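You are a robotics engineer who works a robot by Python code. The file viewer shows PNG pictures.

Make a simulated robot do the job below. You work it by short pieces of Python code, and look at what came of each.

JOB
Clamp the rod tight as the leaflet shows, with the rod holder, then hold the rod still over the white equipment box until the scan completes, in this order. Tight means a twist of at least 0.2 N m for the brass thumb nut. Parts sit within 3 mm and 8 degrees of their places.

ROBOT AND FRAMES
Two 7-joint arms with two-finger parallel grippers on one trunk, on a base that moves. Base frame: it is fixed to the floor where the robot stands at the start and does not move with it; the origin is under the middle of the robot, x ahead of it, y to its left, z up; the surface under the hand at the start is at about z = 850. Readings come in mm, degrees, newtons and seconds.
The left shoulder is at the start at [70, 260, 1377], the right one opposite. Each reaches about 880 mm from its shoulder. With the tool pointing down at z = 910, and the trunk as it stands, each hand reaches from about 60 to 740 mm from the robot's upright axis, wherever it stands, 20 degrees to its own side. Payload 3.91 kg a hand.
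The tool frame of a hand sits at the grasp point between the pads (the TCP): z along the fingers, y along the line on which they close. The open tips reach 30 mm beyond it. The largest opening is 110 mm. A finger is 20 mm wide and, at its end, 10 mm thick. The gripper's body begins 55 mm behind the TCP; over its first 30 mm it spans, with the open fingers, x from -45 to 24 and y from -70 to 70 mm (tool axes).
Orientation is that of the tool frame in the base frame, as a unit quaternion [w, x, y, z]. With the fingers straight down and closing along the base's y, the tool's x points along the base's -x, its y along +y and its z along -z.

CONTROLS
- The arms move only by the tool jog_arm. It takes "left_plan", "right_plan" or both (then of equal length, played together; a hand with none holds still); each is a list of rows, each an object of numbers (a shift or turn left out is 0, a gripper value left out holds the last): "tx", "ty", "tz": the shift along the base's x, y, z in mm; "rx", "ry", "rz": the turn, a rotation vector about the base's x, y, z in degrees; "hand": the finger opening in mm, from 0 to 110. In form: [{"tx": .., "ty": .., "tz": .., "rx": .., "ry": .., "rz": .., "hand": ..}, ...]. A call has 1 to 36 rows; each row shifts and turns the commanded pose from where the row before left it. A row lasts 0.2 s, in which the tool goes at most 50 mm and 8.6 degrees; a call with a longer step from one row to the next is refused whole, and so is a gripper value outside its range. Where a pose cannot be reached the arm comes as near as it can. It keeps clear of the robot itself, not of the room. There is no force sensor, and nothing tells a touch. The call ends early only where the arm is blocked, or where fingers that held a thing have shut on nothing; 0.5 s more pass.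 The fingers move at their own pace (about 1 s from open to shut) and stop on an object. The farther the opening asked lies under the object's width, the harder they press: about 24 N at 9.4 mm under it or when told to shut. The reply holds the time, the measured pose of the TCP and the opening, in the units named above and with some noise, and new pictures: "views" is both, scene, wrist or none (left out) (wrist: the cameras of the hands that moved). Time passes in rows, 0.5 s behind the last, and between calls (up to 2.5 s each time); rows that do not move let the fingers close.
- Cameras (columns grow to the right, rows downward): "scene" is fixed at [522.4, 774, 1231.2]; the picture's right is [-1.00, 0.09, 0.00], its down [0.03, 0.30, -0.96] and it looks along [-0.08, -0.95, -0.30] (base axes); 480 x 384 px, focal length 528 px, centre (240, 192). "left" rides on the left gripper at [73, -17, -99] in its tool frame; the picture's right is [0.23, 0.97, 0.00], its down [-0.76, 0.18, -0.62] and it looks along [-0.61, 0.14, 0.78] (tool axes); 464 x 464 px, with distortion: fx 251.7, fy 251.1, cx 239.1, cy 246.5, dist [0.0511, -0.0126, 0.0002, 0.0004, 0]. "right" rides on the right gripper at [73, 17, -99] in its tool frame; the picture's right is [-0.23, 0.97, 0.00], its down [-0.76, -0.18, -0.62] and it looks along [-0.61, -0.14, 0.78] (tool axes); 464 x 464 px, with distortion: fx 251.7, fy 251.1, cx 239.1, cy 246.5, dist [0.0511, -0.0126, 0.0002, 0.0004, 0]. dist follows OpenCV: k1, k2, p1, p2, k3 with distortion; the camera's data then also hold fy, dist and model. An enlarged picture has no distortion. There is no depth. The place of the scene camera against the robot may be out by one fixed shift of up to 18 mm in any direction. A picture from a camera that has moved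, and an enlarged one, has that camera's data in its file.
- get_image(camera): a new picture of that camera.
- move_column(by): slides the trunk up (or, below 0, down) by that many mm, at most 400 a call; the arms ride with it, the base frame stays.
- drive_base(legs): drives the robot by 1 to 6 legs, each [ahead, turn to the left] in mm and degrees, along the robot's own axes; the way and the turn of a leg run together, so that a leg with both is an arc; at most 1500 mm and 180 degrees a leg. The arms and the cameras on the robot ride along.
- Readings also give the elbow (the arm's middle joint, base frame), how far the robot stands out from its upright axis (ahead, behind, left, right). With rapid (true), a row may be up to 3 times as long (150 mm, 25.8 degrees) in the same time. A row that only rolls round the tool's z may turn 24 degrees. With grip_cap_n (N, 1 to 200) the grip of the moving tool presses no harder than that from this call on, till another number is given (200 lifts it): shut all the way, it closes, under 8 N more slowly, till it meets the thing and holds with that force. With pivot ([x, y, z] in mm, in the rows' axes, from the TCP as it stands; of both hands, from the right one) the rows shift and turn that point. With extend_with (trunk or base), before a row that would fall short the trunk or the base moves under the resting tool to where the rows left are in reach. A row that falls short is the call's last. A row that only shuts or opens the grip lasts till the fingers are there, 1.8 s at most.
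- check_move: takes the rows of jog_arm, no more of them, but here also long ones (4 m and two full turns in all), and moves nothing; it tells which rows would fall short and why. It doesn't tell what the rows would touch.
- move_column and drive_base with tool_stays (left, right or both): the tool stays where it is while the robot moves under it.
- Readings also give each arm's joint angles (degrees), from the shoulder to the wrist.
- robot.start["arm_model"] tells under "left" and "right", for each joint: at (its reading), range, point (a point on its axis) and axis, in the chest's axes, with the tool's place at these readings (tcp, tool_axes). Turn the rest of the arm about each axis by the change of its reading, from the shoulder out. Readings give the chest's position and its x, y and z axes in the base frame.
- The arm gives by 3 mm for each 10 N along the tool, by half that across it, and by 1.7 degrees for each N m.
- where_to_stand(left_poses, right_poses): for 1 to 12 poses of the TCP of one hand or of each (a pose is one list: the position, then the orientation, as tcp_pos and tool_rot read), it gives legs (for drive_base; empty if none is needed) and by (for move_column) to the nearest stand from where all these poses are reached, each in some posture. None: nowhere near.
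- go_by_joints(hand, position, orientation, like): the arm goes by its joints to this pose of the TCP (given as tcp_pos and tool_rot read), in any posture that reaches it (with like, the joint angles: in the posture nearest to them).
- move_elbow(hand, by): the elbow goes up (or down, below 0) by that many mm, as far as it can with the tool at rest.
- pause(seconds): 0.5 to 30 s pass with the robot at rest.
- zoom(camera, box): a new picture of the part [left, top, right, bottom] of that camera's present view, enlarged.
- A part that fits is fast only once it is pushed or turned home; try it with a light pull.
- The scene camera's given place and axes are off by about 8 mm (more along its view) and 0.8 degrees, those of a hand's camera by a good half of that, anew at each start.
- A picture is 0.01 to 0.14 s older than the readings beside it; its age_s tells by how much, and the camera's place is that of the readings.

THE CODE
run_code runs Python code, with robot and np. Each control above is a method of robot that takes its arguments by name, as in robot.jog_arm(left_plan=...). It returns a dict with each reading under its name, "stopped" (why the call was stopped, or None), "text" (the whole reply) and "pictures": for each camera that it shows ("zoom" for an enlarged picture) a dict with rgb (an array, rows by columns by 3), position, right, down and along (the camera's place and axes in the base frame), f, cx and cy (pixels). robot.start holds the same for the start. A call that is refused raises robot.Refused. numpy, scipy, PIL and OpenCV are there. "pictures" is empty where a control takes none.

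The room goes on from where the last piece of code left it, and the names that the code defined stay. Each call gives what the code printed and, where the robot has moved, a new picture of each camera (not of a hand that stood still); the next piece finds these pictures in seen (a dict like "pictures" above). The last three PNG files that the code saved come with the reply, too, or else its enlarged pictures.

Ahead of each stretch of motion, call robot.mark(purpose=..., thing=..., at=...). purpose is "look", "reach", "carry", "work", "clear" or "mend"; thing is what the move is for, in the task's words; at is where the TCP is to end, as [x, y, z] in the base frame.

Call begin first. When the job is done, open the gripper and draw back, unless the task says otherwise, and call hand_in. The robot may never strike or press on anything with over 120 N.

Request:
begin()

```text
The code runs in /workdir/runs/start0.
time: 0.0
left_tcp_pos: [316.1, -17.4, 1155.7]
left_tool_rot: [0.0, 0.001, 1.0, 0.0]
left_gripper_width: 110.0
left_joint angles: [117.2, -9.1, -106.5, 125.3, -57.9, 10.5, -136.6]
left_elbow: [400.1, 168.1, 1540.8]
right_tcp_pos: [366.8, -515.5, 999.4]
right_tool_rot: [0.0, 0.0, 1.0, 0.0]
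right_gripper_width: 109.9
right_joint angles: [-60.2, 114.1, 18.7, 111.9, -45.1, -3.7, 126.9]
right_elbow: [227.1, -602.2, 1434.9]
trunk travel left (down, up): [-887.0, 53.0]
robot x, y, heading: [2.5, 1.7, -0.0]
stands out: [486.0, 284.0, 325.0, 682.0]
chest position: [-0.5, -1.1, 1377.1]
chest axes: [[1.0, 0.0, -0.0001], [0.0, 1.0, 0.0003], [0.0001, -0.0003, 1.0]]
at 0 s; pictures: scene, right, left
```

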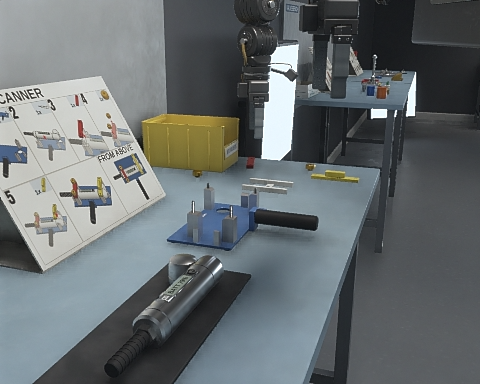

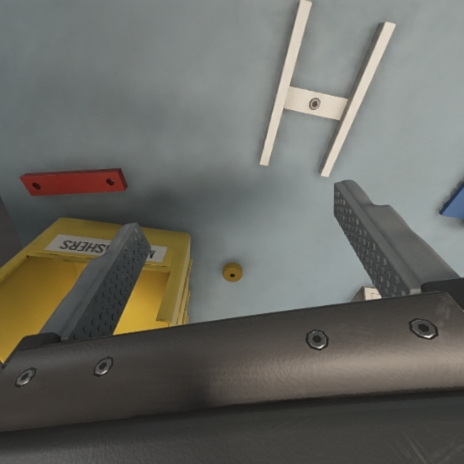

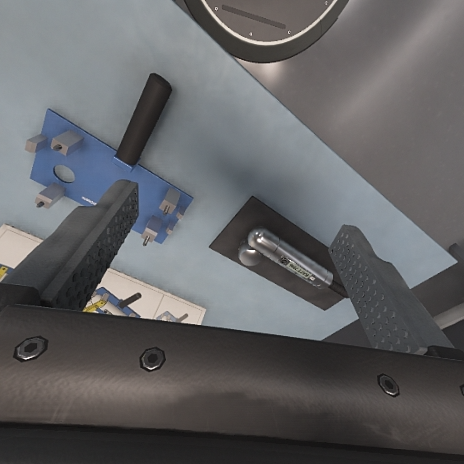

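```python
from PIL import Image
import json
print(robot.start.keys())
print(robot.start['arm_model'])
def z(cam, box, name=None):
    r = robot.zoom(camera=cam, box=box)
    p = r['pictures']['zoom']
    if name: Image.fromarray(p['rgb']).save(name)
    return p
p=z('scene',[0,60,180,280],'a.png')
print(p['rgb'].shape, {k:v for k,v in p.items() if k!='rgb'})
p=z('scene',[150,140,380,270],'b.png')
p=z('scene',[30,230,280,384],'c.png')
```

```text
dict_keys(['stopped', 'text', 'time', 'left_tcp_pos', 'left_tool_rot', 'left_gripper_width', 'left_joint angles', 'left_elbow', 'right_tcp_pos', 'right_tool_rot', 'right_gripper_width', 'right_joint angles', 'right_elbow', 'trunk travel left (down, up)', 'robot x, y, heading', 'stands out', 'chest position', 'chest axes', 'pictures', 'arm_model'])
{'left': {'at': [117.16, -9.05, -106.52, 125.28, -57.85, 10.48, -136.58], 'range': [[-66.0, 170.0], [-23.0, 147.0], [-147.0, 147.0], [2.0, 144.0], [-84.0, 84.0], [-115.0, 115.0], [-172.0, 172.0]], 'point': [[69.8, 188.2, 0.0], [69.8, 260.5, 0.0], [169.5, 242.7, 51.2], [402.1, 171.7, 160.7], [305.7, -7.6, 45.0], [316.0, -17.3, -31.3], [316.0, -17.3, -86.3]], 'axis': [[0.0, -1.0, 0.0003], [-0.4566, 0.0002, 0.8896], [-0.8786, 0.1572, -0.451], [0.4776, 0.2806, -0.8326], [-0.7148, 0.6751, -0.1825], [0.6867, 0.727, -0.0002], [-0.0003, 0.0005, 1.0]], 'slides': [False, False, False, False, False, False, False], 'tcp': [316.1, -17.4, -221.3], 'tool_axes': [[-1.0, -0.0009, -0.0003], [-0.0009, 1.0, -0.0005], [0.0003, -0.0005, -1.0]]}, 'right': {'at': [-60.21, 114.14, 18.69, 111.92, -45.11, -3.71, 126.89], 'range': [[-66.0, 170.0], [-23.0, 147.0], [-147.0, 147.0], [2.0, 144.0], [-84.0, 84.0], [-115.0, 115.0], [-172.0, 172.0]], 'point': [[69.8, -187.4, 0.1], [69.8, -259.8, 0.2], [110.1, -363.4, 23.3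], [226.6, -601.0, 56.2], [370.4, -518.5, -109.2], [367.5, -514.5, -186.5], [367.5, -514.5, -241.5]], 'axis': [[0.0, -1.0, 0.0003], [-0.4969, 0.0002, 0.8678], [0.355, -0.9125, 0.2035], [0.591, 0.3877, 0.7074], [0.5997, -0.7976, -0.0639], [0.7993, 0.6009, 0.0007], [0.001, -0.0002, -1.0]], 'slides': [False, False, False, False, False, False, False], 'tcp': [367.6, -514.6, -376.5], 'tool_axes': [[-1.0, -0.0008, -0.001], [-0.0008, 1.0, -0.0002], [0.001, -0.0002, -1.0]]}}
(384, 480, 3) {'position': array([ 522.4,  774. , 1231.2]), 'right': array([-0.9962,  0.0875,  0.    ]), 'down': array([ 0.0259,  0.2951, -0.9551]), 'along': array([-0.0836, -0.9515, -0.2962]), 'f': 920.8, 'cx': 418.9, 'cy': 230.4, 'age_s': 0.036}
at 0 s; pictures: a.png, b.png, c.png
```

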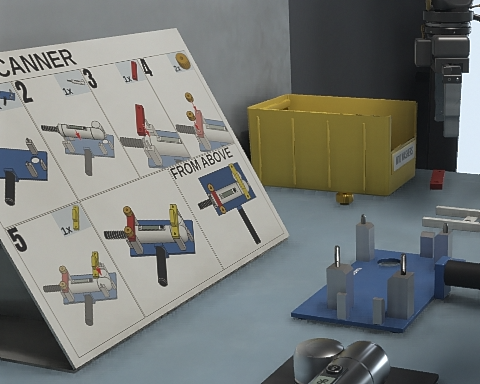

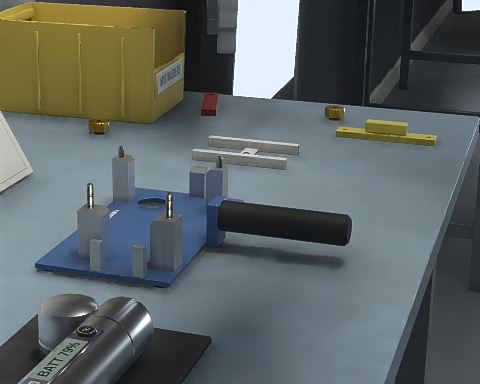

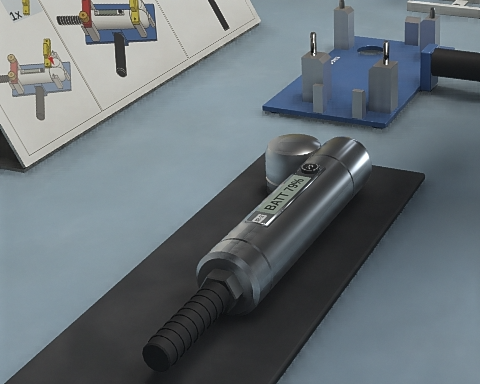

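```python
def zz(cam, box, name, s=2):
    p=z(cam,box)
    im=Image.fromarray(p['rgb']); im=im.resize((im.width*s,im.height*s),Image.LANCZOS); im.save(name); return p
p1=zz('scene',[0,95,80,180],'a.png')
p2=zz('scene',[55,85,140,165],'b.png')
p3=zz('scene',[0,175,85,260],'c.png')
```

```text
at 0 s; pictures: a.png, b.png, c.png
```

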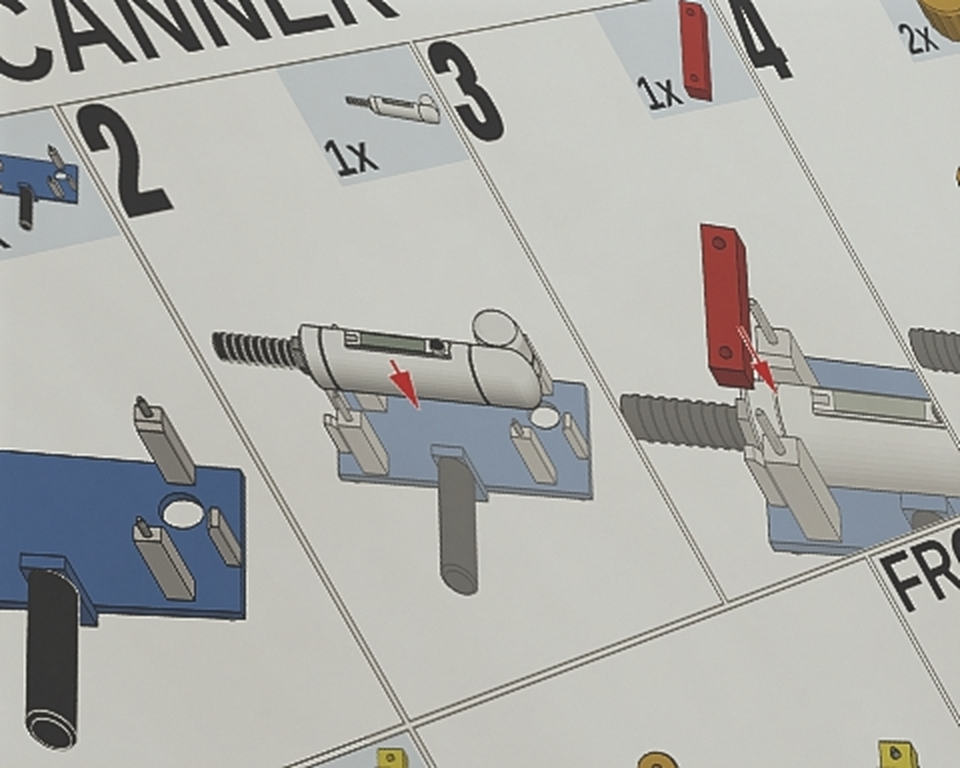

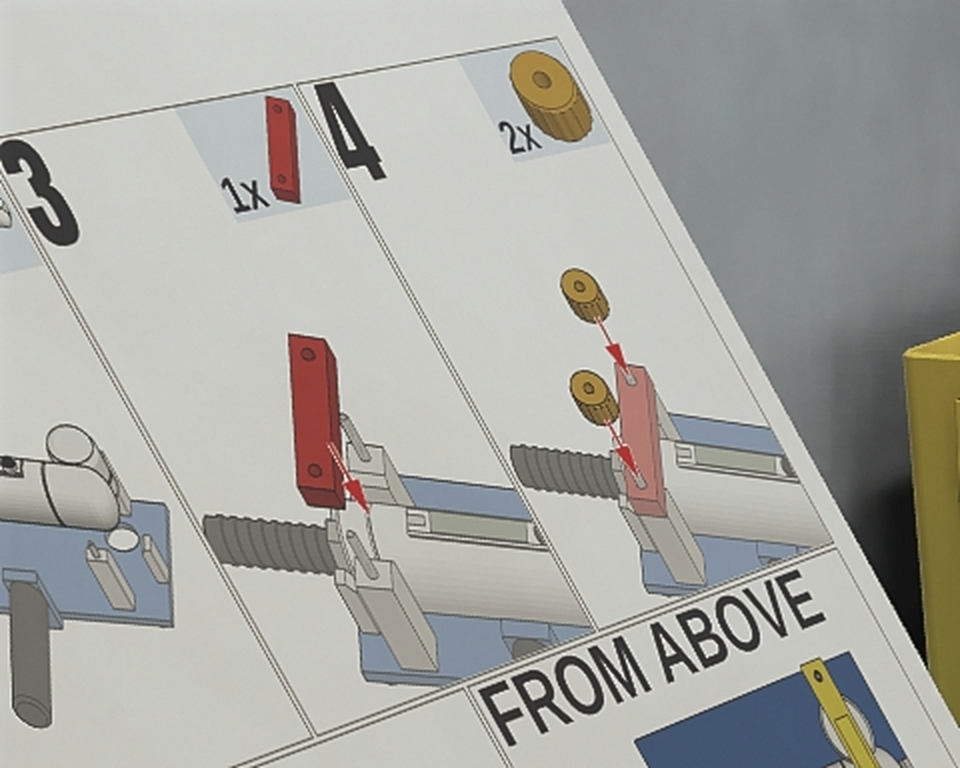

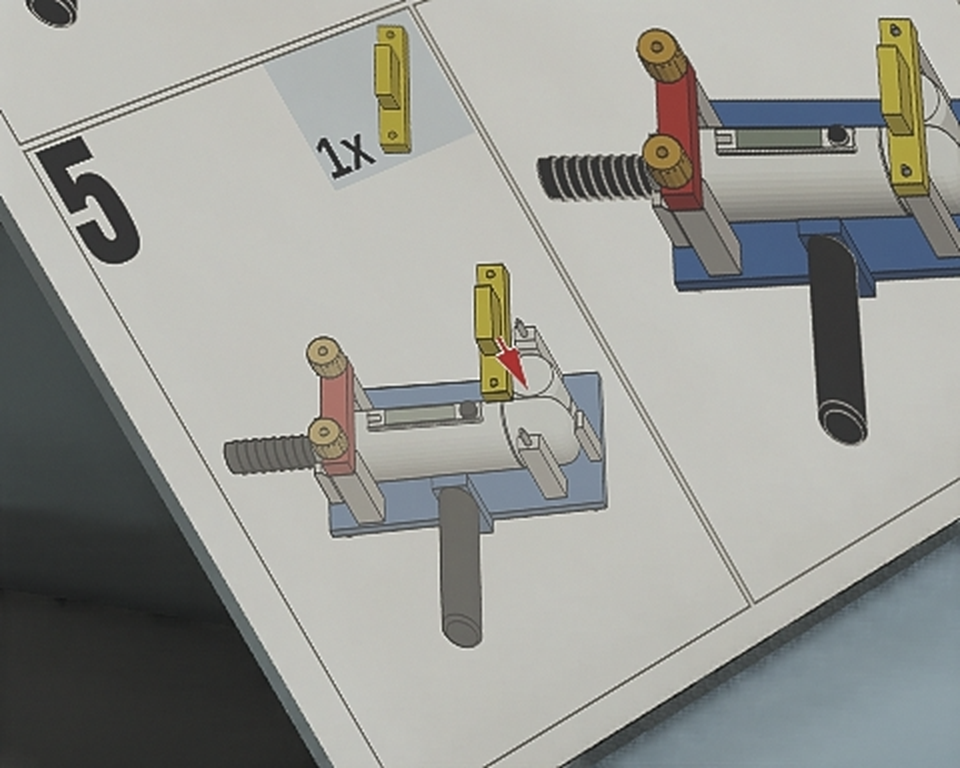

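```python
p4=zz('scene',[48,165,128,229],'a.png')
p5=zz('scene',[90,140,170,204],'b.png')
p6=zz('left',[0,200,220,340],'c.png')
```

```text
at 0 s; pictures: a.png, b.png, c.png
```

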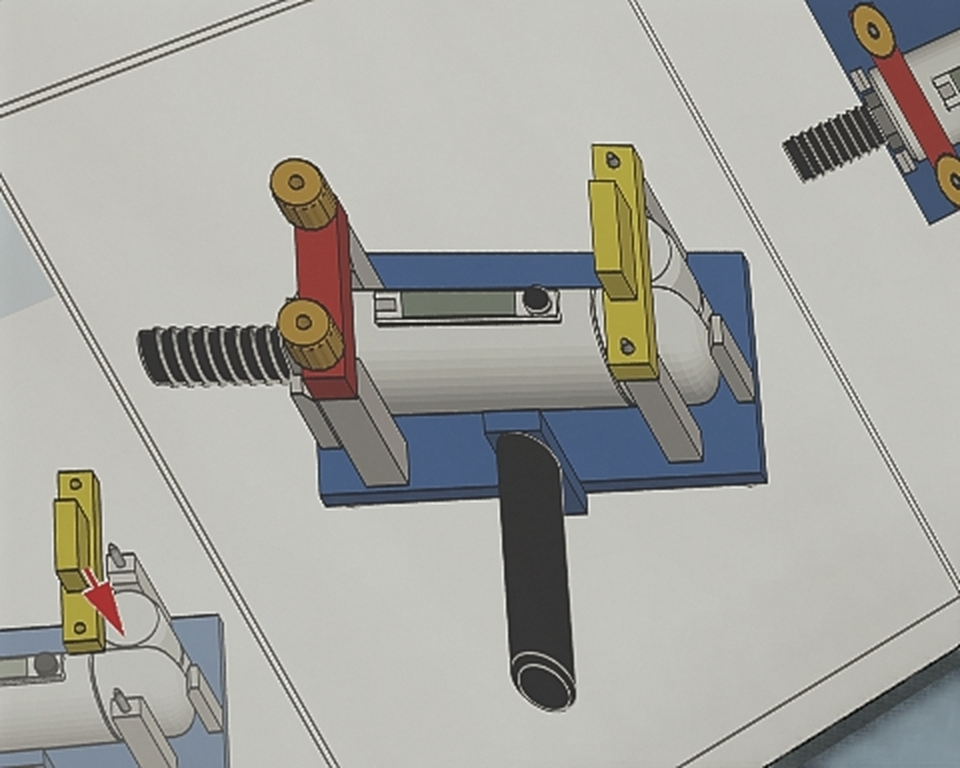

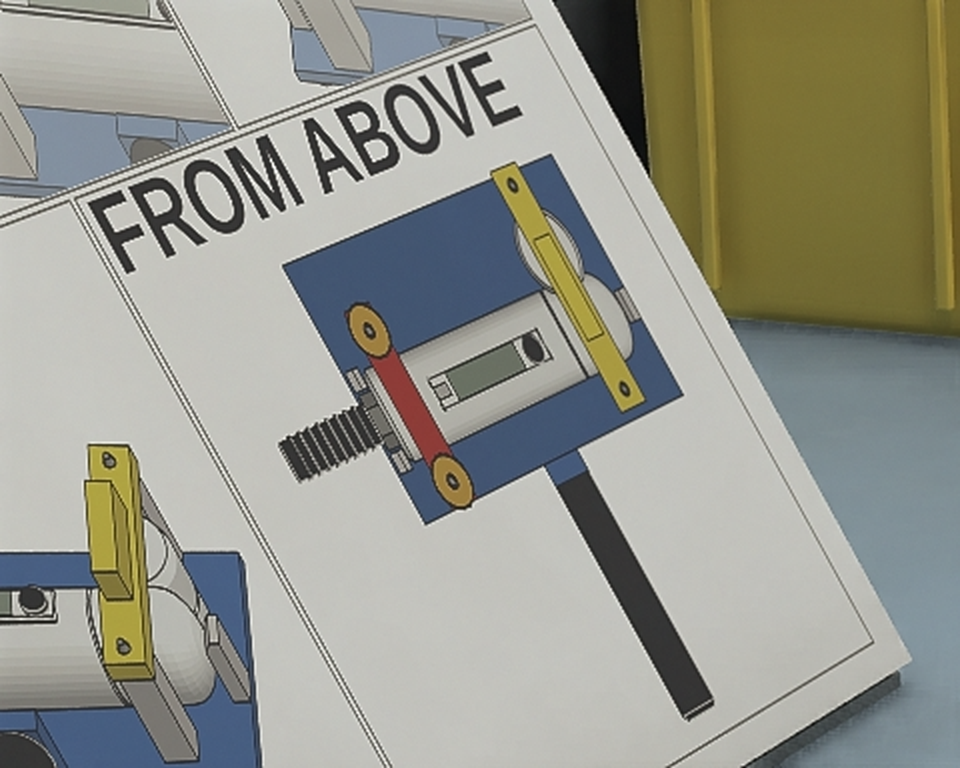

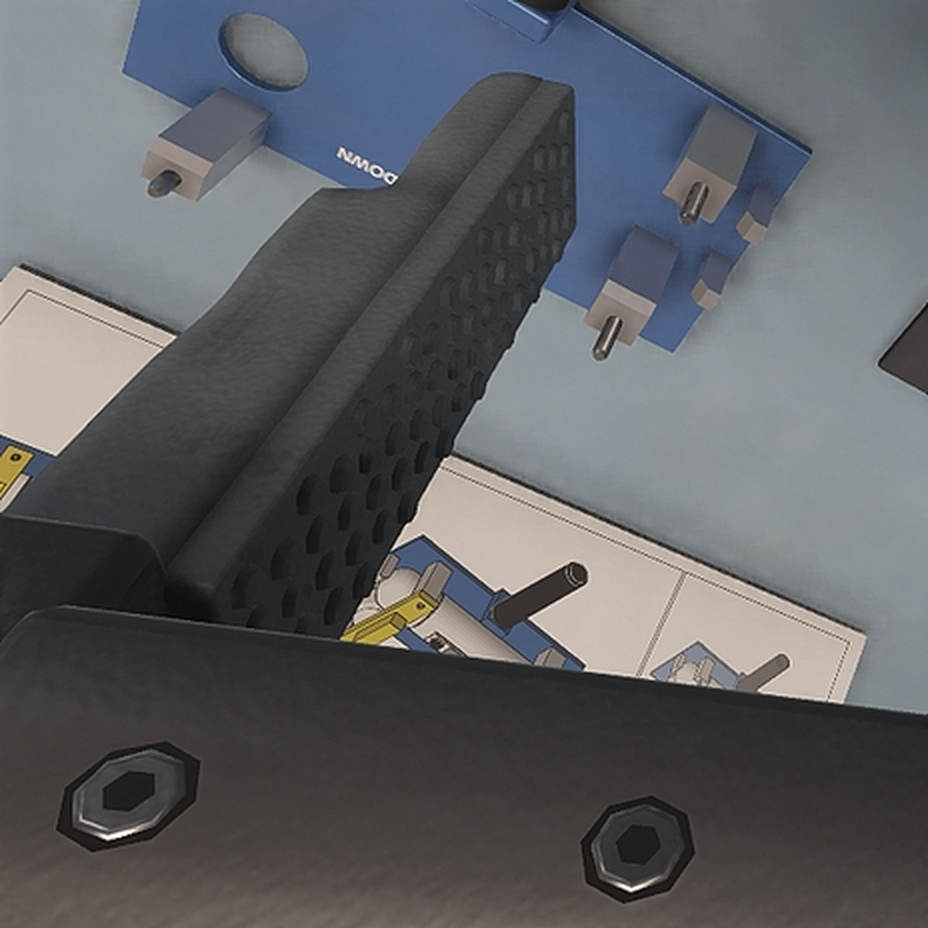

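```python
p4=zz('scene',[200,0,420,176],'a.png')
p5=zz('scene',[0,0,480,384],'b.png')
p6=zz('right',[0,0,464,464],'c.png')
```

```text
at 0 s; pictures: a.png, b.png, c.png
```

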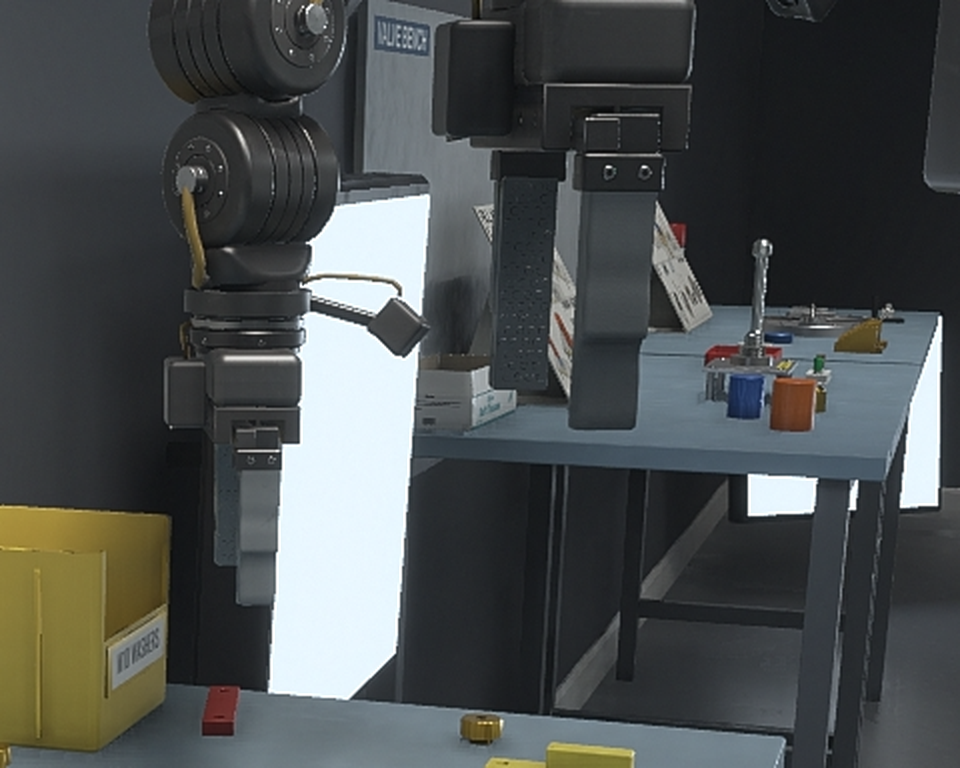

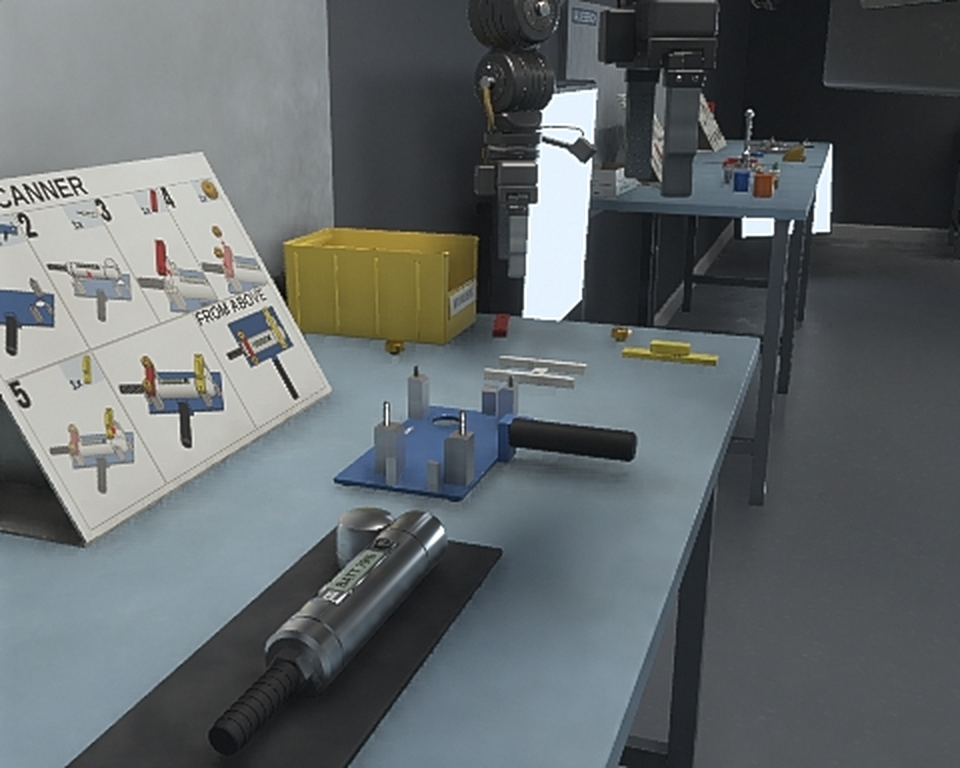

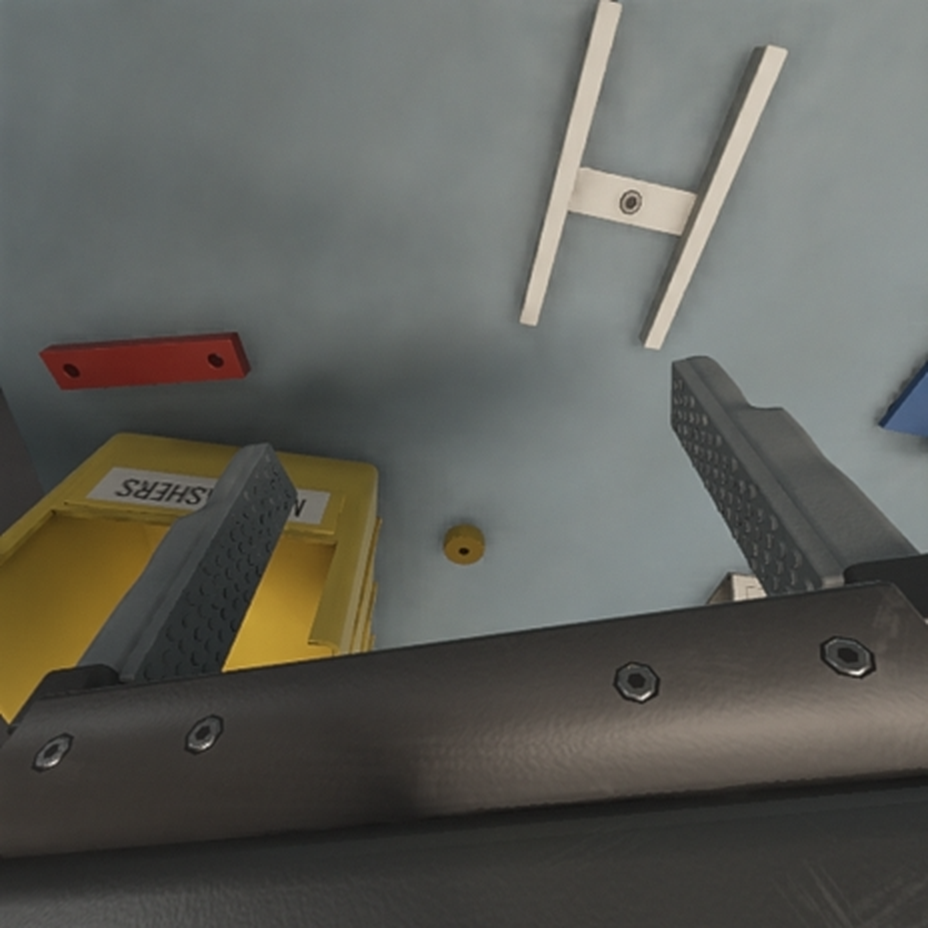

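```python
import cv2
from scipy.spatial.transform import Rotation as Rot
def ray(p,u,v):
    if 'dist' in p and p.get('dist') is not None and np.any(p['dist']):
        K=np.array([[p['f'],0,p['cx']],[0,p.get('fy',p['f']),p['cy']],[0,0,1.]])
        x,y=cv2.undistortPoints(np.array([[[u,v]]],float),K,np.array(p['dist'],float))[0,0]
    else:
        x=(u-p['cx'])/p['f']; y=(v-p['cy'])/p.get('fy',p['f'])
    d=x*np.array(p['right'])+y*np.array(p['down'])+np.array(p['along'])
    return np.array(p['position'],float), d/np.linalg.norm(d)
def onz(p,u,v,zv):
    o,d=ray(p,u,v); return o+d*(zv-o[2])/d[2]
def proj(p,X):
    d=np.array(X,float)-np.array(p['position']); zc=d@p['along']
    x=d@p['right']/zc; y=d@p['down']/zc
    if 'dist' in p and p.get('dist') is not None and np.any(p['dist']):
        k1,k2,p1,p2,k3=p['dist']; r2=x*x+y*y; f=1+k1*r2+k2*r2*r2+k3*r2**3
        x,y=x*f+2*p1*x*y+p2*(r2+2*x*x), y*f+p1*(r2+2*y*y)+2*p2*x*y
    return np.array([p['cx']+p['f']*x,p['cy']+p.get('fy',p['f'])*y])
def tri(*obs):
    A=np.zeros((3,3));b=np.zeros(3);rs=[]
    for p,u,v in obs:
        o,d=ray(p,u,v);M=np.eye(3)-np.outer(d,d);A+=M;b+=M@o;rs.append((o,M))
    X=np.linalg.solve(A,b); return X,[round(float(np.linalg.norm(M@(X-o))),2) for o,M in rs]
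np.set_printoptions(precision=2,suppress=True)
S0=robot.start['pictures']
for k,p in S0.items(): print(k,{a:b for a,b in p.items() if a!='rgb'})
pl=zz('left',[0,0,464,464],'a.png')
print({a:b for a,b in pl.items() if a!='rgb'})
zz('left',[300,150,464,400],'b.png')
zz('left',[0,60,230,260],'c.png')
L=S0['left'];R=S0['right'];S=S0['scene']
for n,uv in dict(tabc=(458,262),tab2=(325,338),edge=(175,0),rod=(258,238),rod2=(330,280),hand=(160,85)).items(): print(n,onz(L,*uv,850))
for n,uv in dict(tabc=(380,168),edge=(308,384),nut1=(197,175),nut2=(310,168),red=(250,166),yel=(335,180),H=(267,189),leaf1=(42,272),leaf2=(166,196),pl1=(167,242),pl2=(231,249)).items(): print(n,onz(S,*uv,850))
for n,uv in dict(nut1=(232,272),red=(75,183),H=(314,103)).items(): print(n,onz(R,*uv,855))
```

```text
scene {'position': array([ 522.4,  774. , 1231.2]), 'right': array([-1.  ,  0.09,  0.  ]), 'down': array([ 0.03,  0.3 , -0.96]), 'along': array([-0.08, -0.95, -0.3 ]), 'f': 527.5, 'cx': 240.0, 'cy': 192.0, 'age_s': 0.036}
right {'position': array([ 295.5, -497. , 1098.3]), 'right': array([ 0.23,  0.97, -0.  ]), 'down': array([ 0.76, -0.18,  0.62]), 'along': array([ 0.61, -0.14, -0.78]), 'f': 251.7, 'cx': 239.1, 'cy': 246.5, 'fy': 251.1, 'dist': array([ 0.05, -0.01,  0.  ,  0.  ,  0.  ]), 'model': 'radial', 'age_s': 0.031}
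left {'position': array([ 242.7,  -34.7, 1254.2]), 'right': array([-0.23,  0.97,  0.  ]), 'down': array([0.76, 0.18, 0.62]), 'along': array([ 0.61,  0.14, -0.78]), 'f': 251.7, 'cx': 239.1, 'cy': 246.5, 'fy': 251.1, 'dist': array([ 0.05, -0.01,  0.  ,  0.  ,  0.  ]), 'model': 'radial', 'age_s': 0.017}
{'position': array([ 242.7,  -34.7, 1254.2]), 'right': array([-0.23,  0.97,  0.  ]), 'down': array([0.76, 0.18, 0.62]), 'along': array([ 0.61,  0.14, -0.78]), 'f': 259.3, 'cx': 238.9, 'cy': 245.8, 'age_s': 0.017}
tabc [493.49 494.96 850.  ]
tab2 [826.64 352.83 850.  ]
edge [ 225.38 -112.52  850.  ]
rod [526.69  70.74 850.  ]
rod2 [605.06 262.96 850.  ]
hand [ 310.46 -127.08  850.  ]
tabc [  -4.24 -646.31  850.  ]
edge [402.45 280.91 850.  ]
nut1 [ 517.76 -616.46  850.  ]
nut2 [ 195.15 -663.83  850.  ]
red [ 363.63 -701.67  850.  ]
yel [ 156.3  -534.92  850.  ]
H [ 345.76 -469.75  850.  ]
leaf1 [776.73 -38.09 850.  ]
leaf2 [ 593.19 -433.93  850.  ]
pl1 [ 578.31 -148.26  850.  ]
pl2 [ 461.5  -105.12  850.  ]
nut1 [ 525.59 -560.9   855.  ]
red [ 366.82 -684.76  855.  ]
H [ 348.65 -445.32  855.  ]
at 0 s; pictures: a.png, b.png, c.png
```

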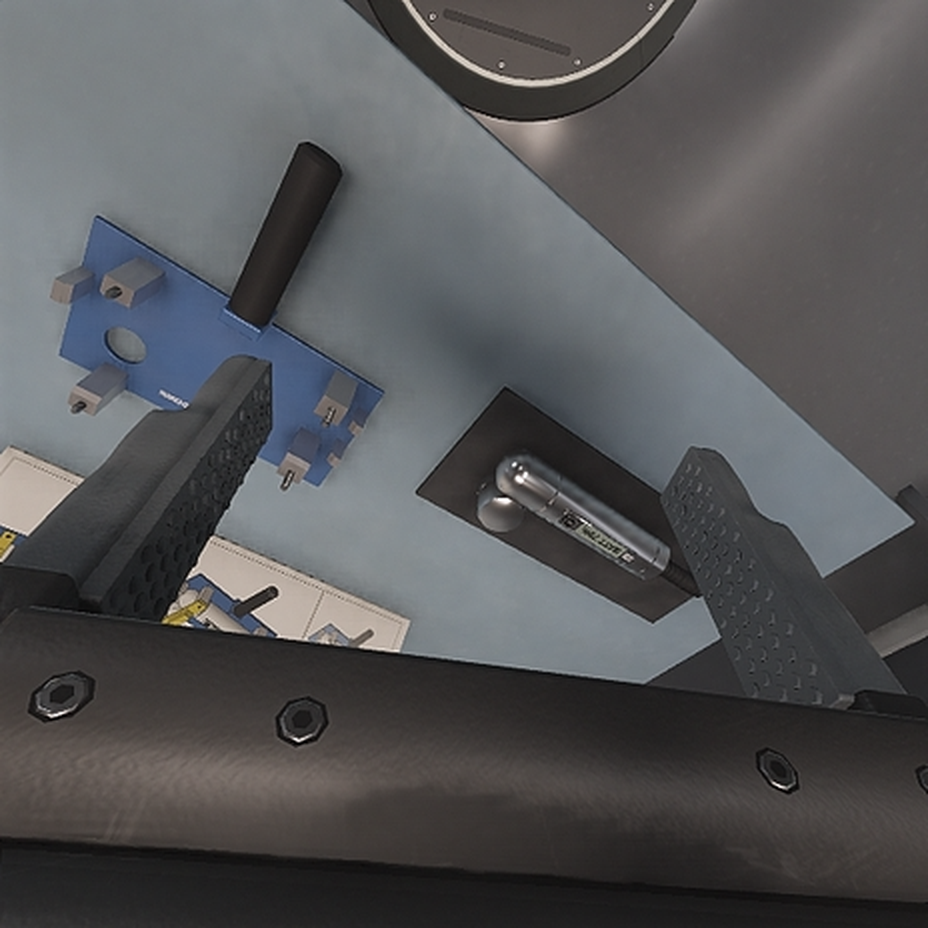

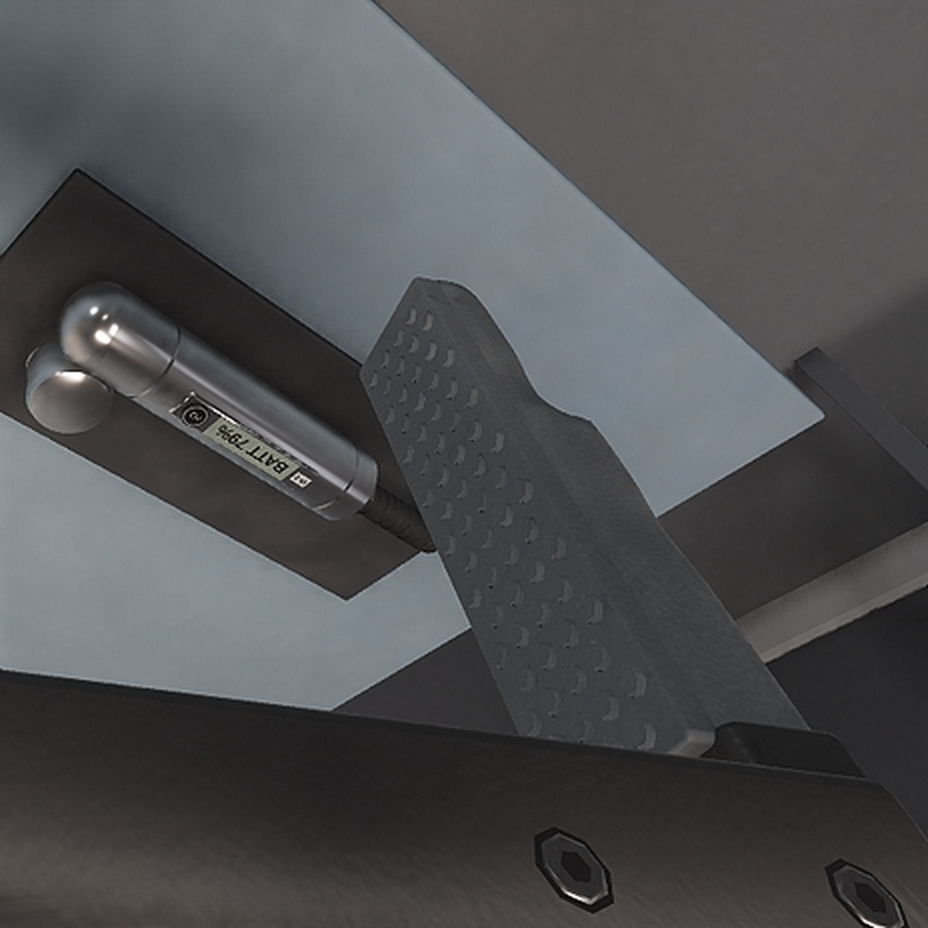

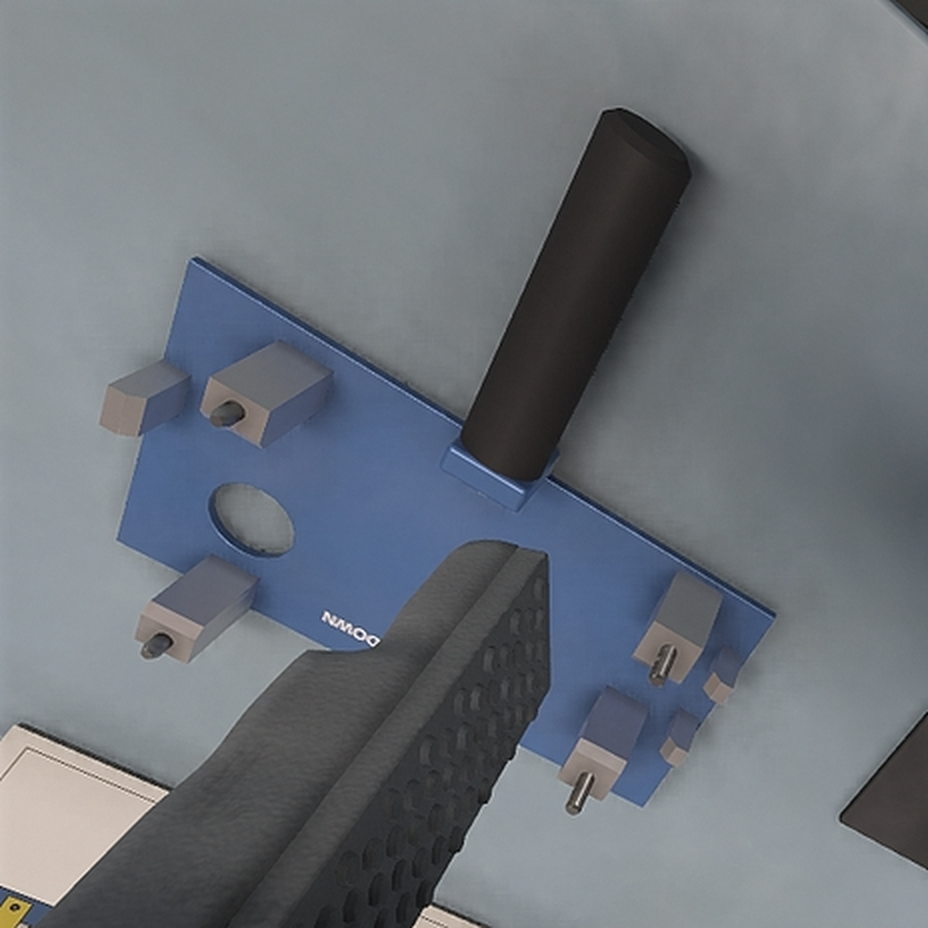

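```python
zz('right',[275,65,355,145],'a.png')
zz('scene',[230,150,310,214],'b.png')
zz('scene',[290,145,370,209],'c.png')
```

```text
at 0 s; pictures: a.png, b.png, c.png
```

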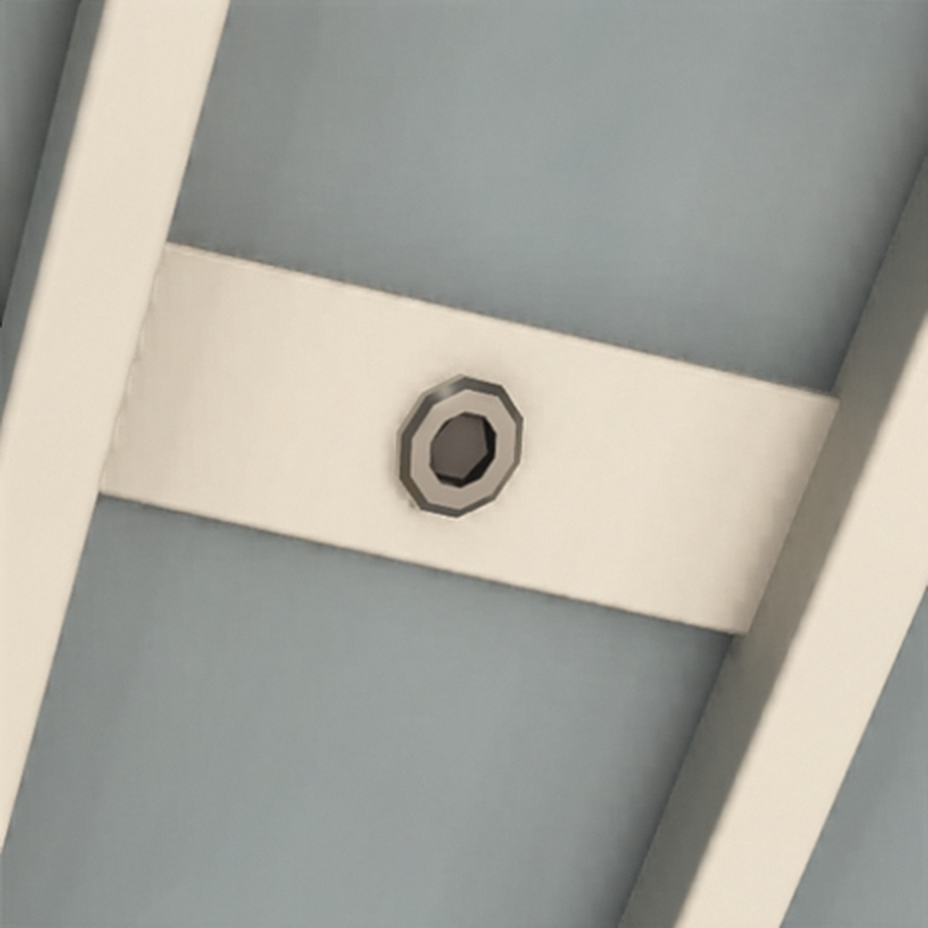

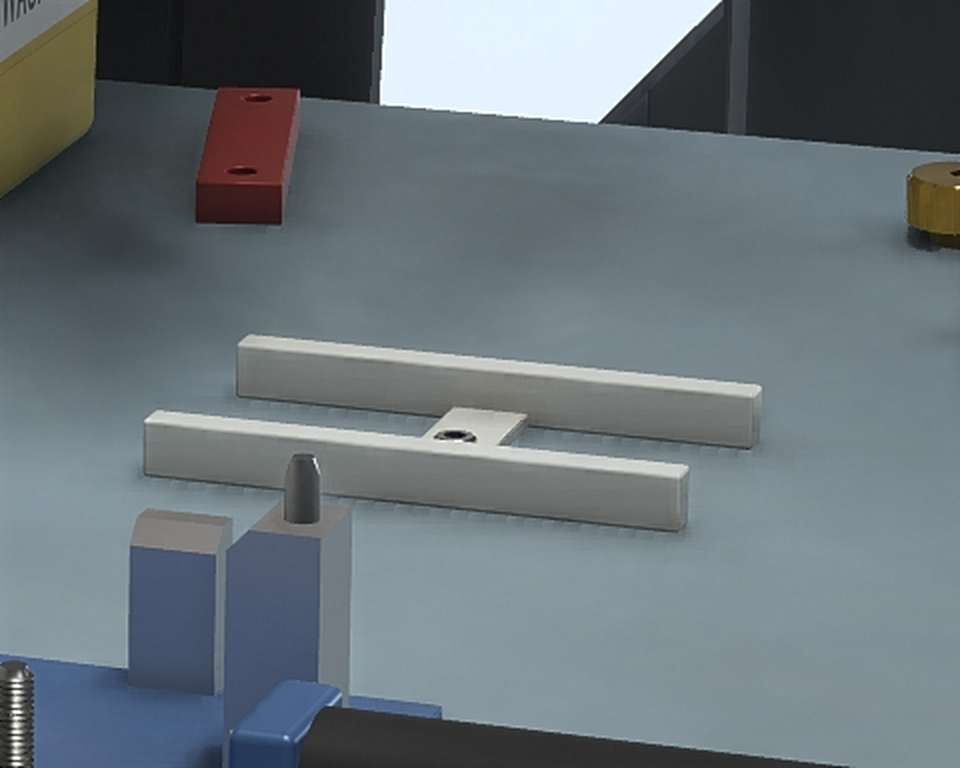

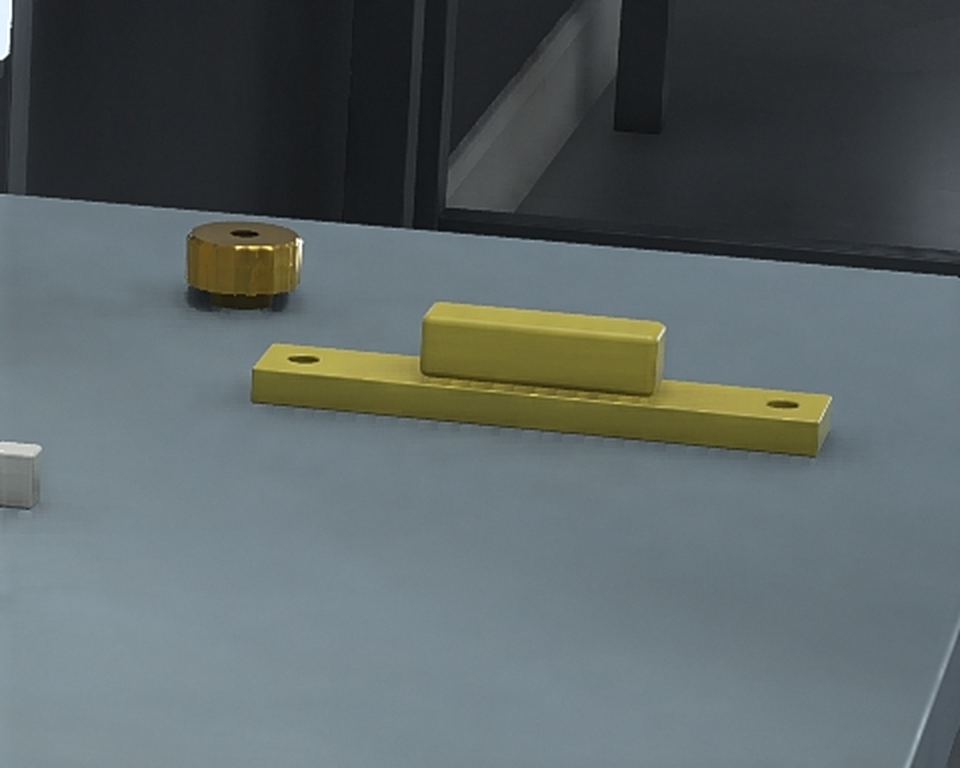

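```python
zz('scene',[275,55,355,119],'a.png')
zz('scene',[170,110,250,174],'b.png')
zz('scene',[130,240,230,320],'c.png')
```

```text
at 0 s; pictures: a.png, b.png, c.png
```

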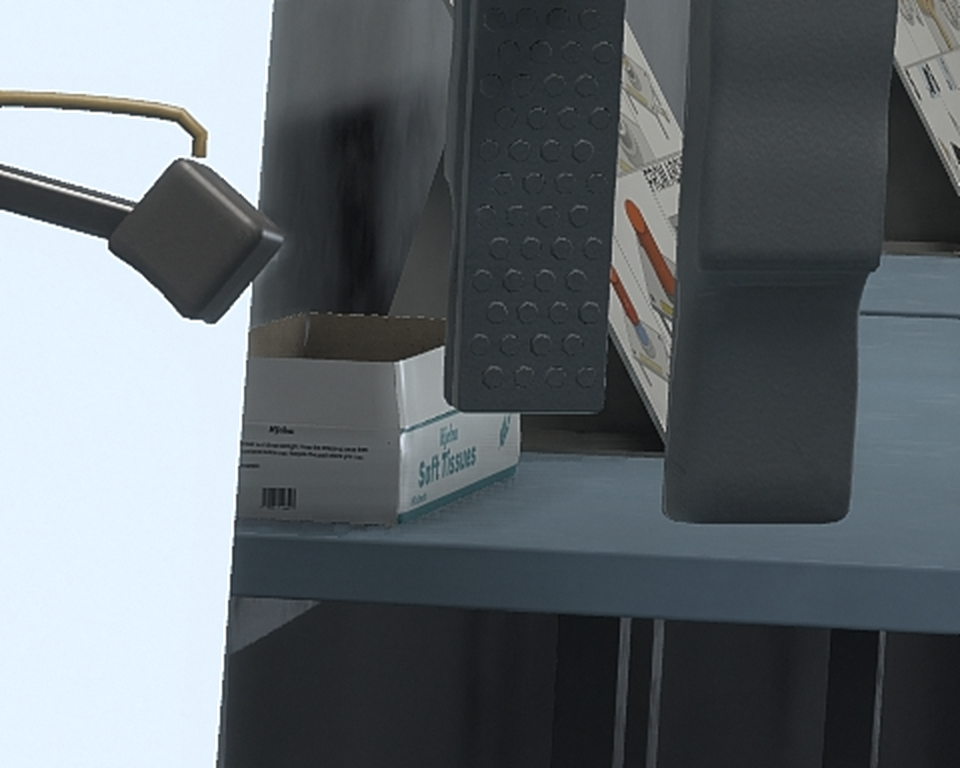

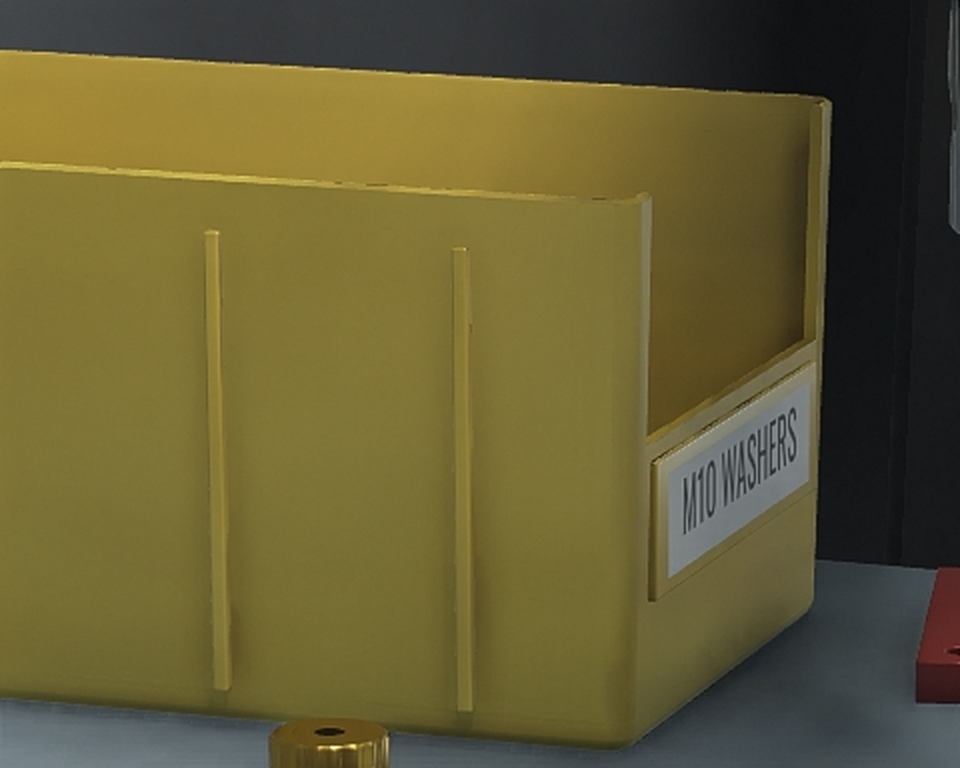

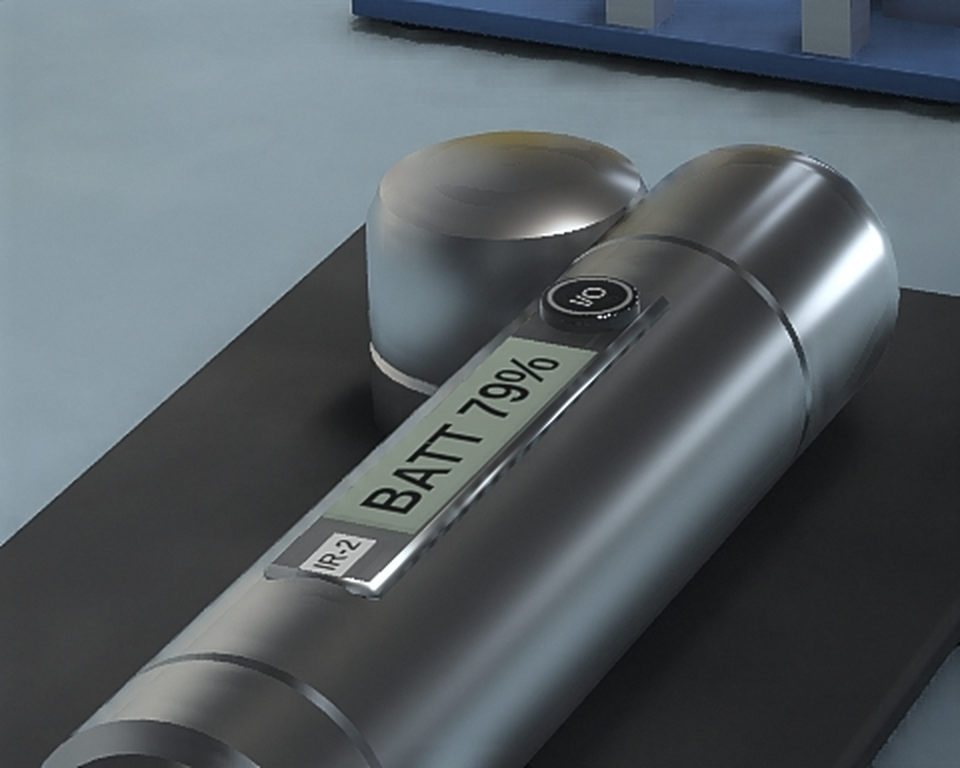

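```python
from PIL import ImageDraw
def Rq(q): return Rot.from_quat([q[1],q[2],q[3],q[0]]).as_matrix()
def qR(M):
    q=Rot.from_matrix(M).as_quat(); return [float(q[3]),float(q[0]),float(q[1]),float(q[2])]
ST=dict(robot.start)
Z={}
def zk(key,cam,box,name=None,s=2):
    r=robot.zoom(camera=cam,box=[int(b) for b in box]); p=dict(r['pictures']['zoom'])
    im=Image.fromarray(p['rgb']); im=im.resize((im.width*s,im.height*s),Image.LANCZOS)
    p['rgb1']=p['rgb'];p['rgb']=np.array(im); p['f']=p['f']*s; p['cx']=p['cx']*s; p['cy']=p['cy']*s
    p['cam']=cam; p['rd']={k:v for k,v in r.items() if k not in('pictures','text')}
    Z[key]=p
    if name: im.save(name)
    return p
p=zk('s_h','scene',[160,175,270,263],'a.png')
print(p['rd'])
for h in('left','right'):
    M=Rq(ST[h+'_tool_rot']);t=np.array(ST[h+'_tcp_pos'])
    for X in [(10,55,30),(-10,55,30),(10,-55,30),(-10,-55,30)]:
        print(h,X,proj(S0[h],t+M@np.array(X)))
zk('l0_st','left',[120,175,200,255],'b.png')
zk('l0_pin','left',[15,125,105,215],'c.png')
```

```text
{'stopped': None, '4.36 times; it has an f, cx and cy of its own': ''}
left (10, 55, 30) [334.03 214.37]
left (-10, 55, 30) [319.5  240.67]
left (10, -55, 30) [141.54 173.29]
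left (-10, -55, 30) [141.93 206.03]
right (10, 55, 30) [334.36 169.38]
right (-10, 55, 30) [334.09 202.64]
right (10, -55, 30) [140.93 210.92]
right (-10, -55, 30) [155.76 237.62]
at 0 s; pictures: a.png, b.png, c.png
```

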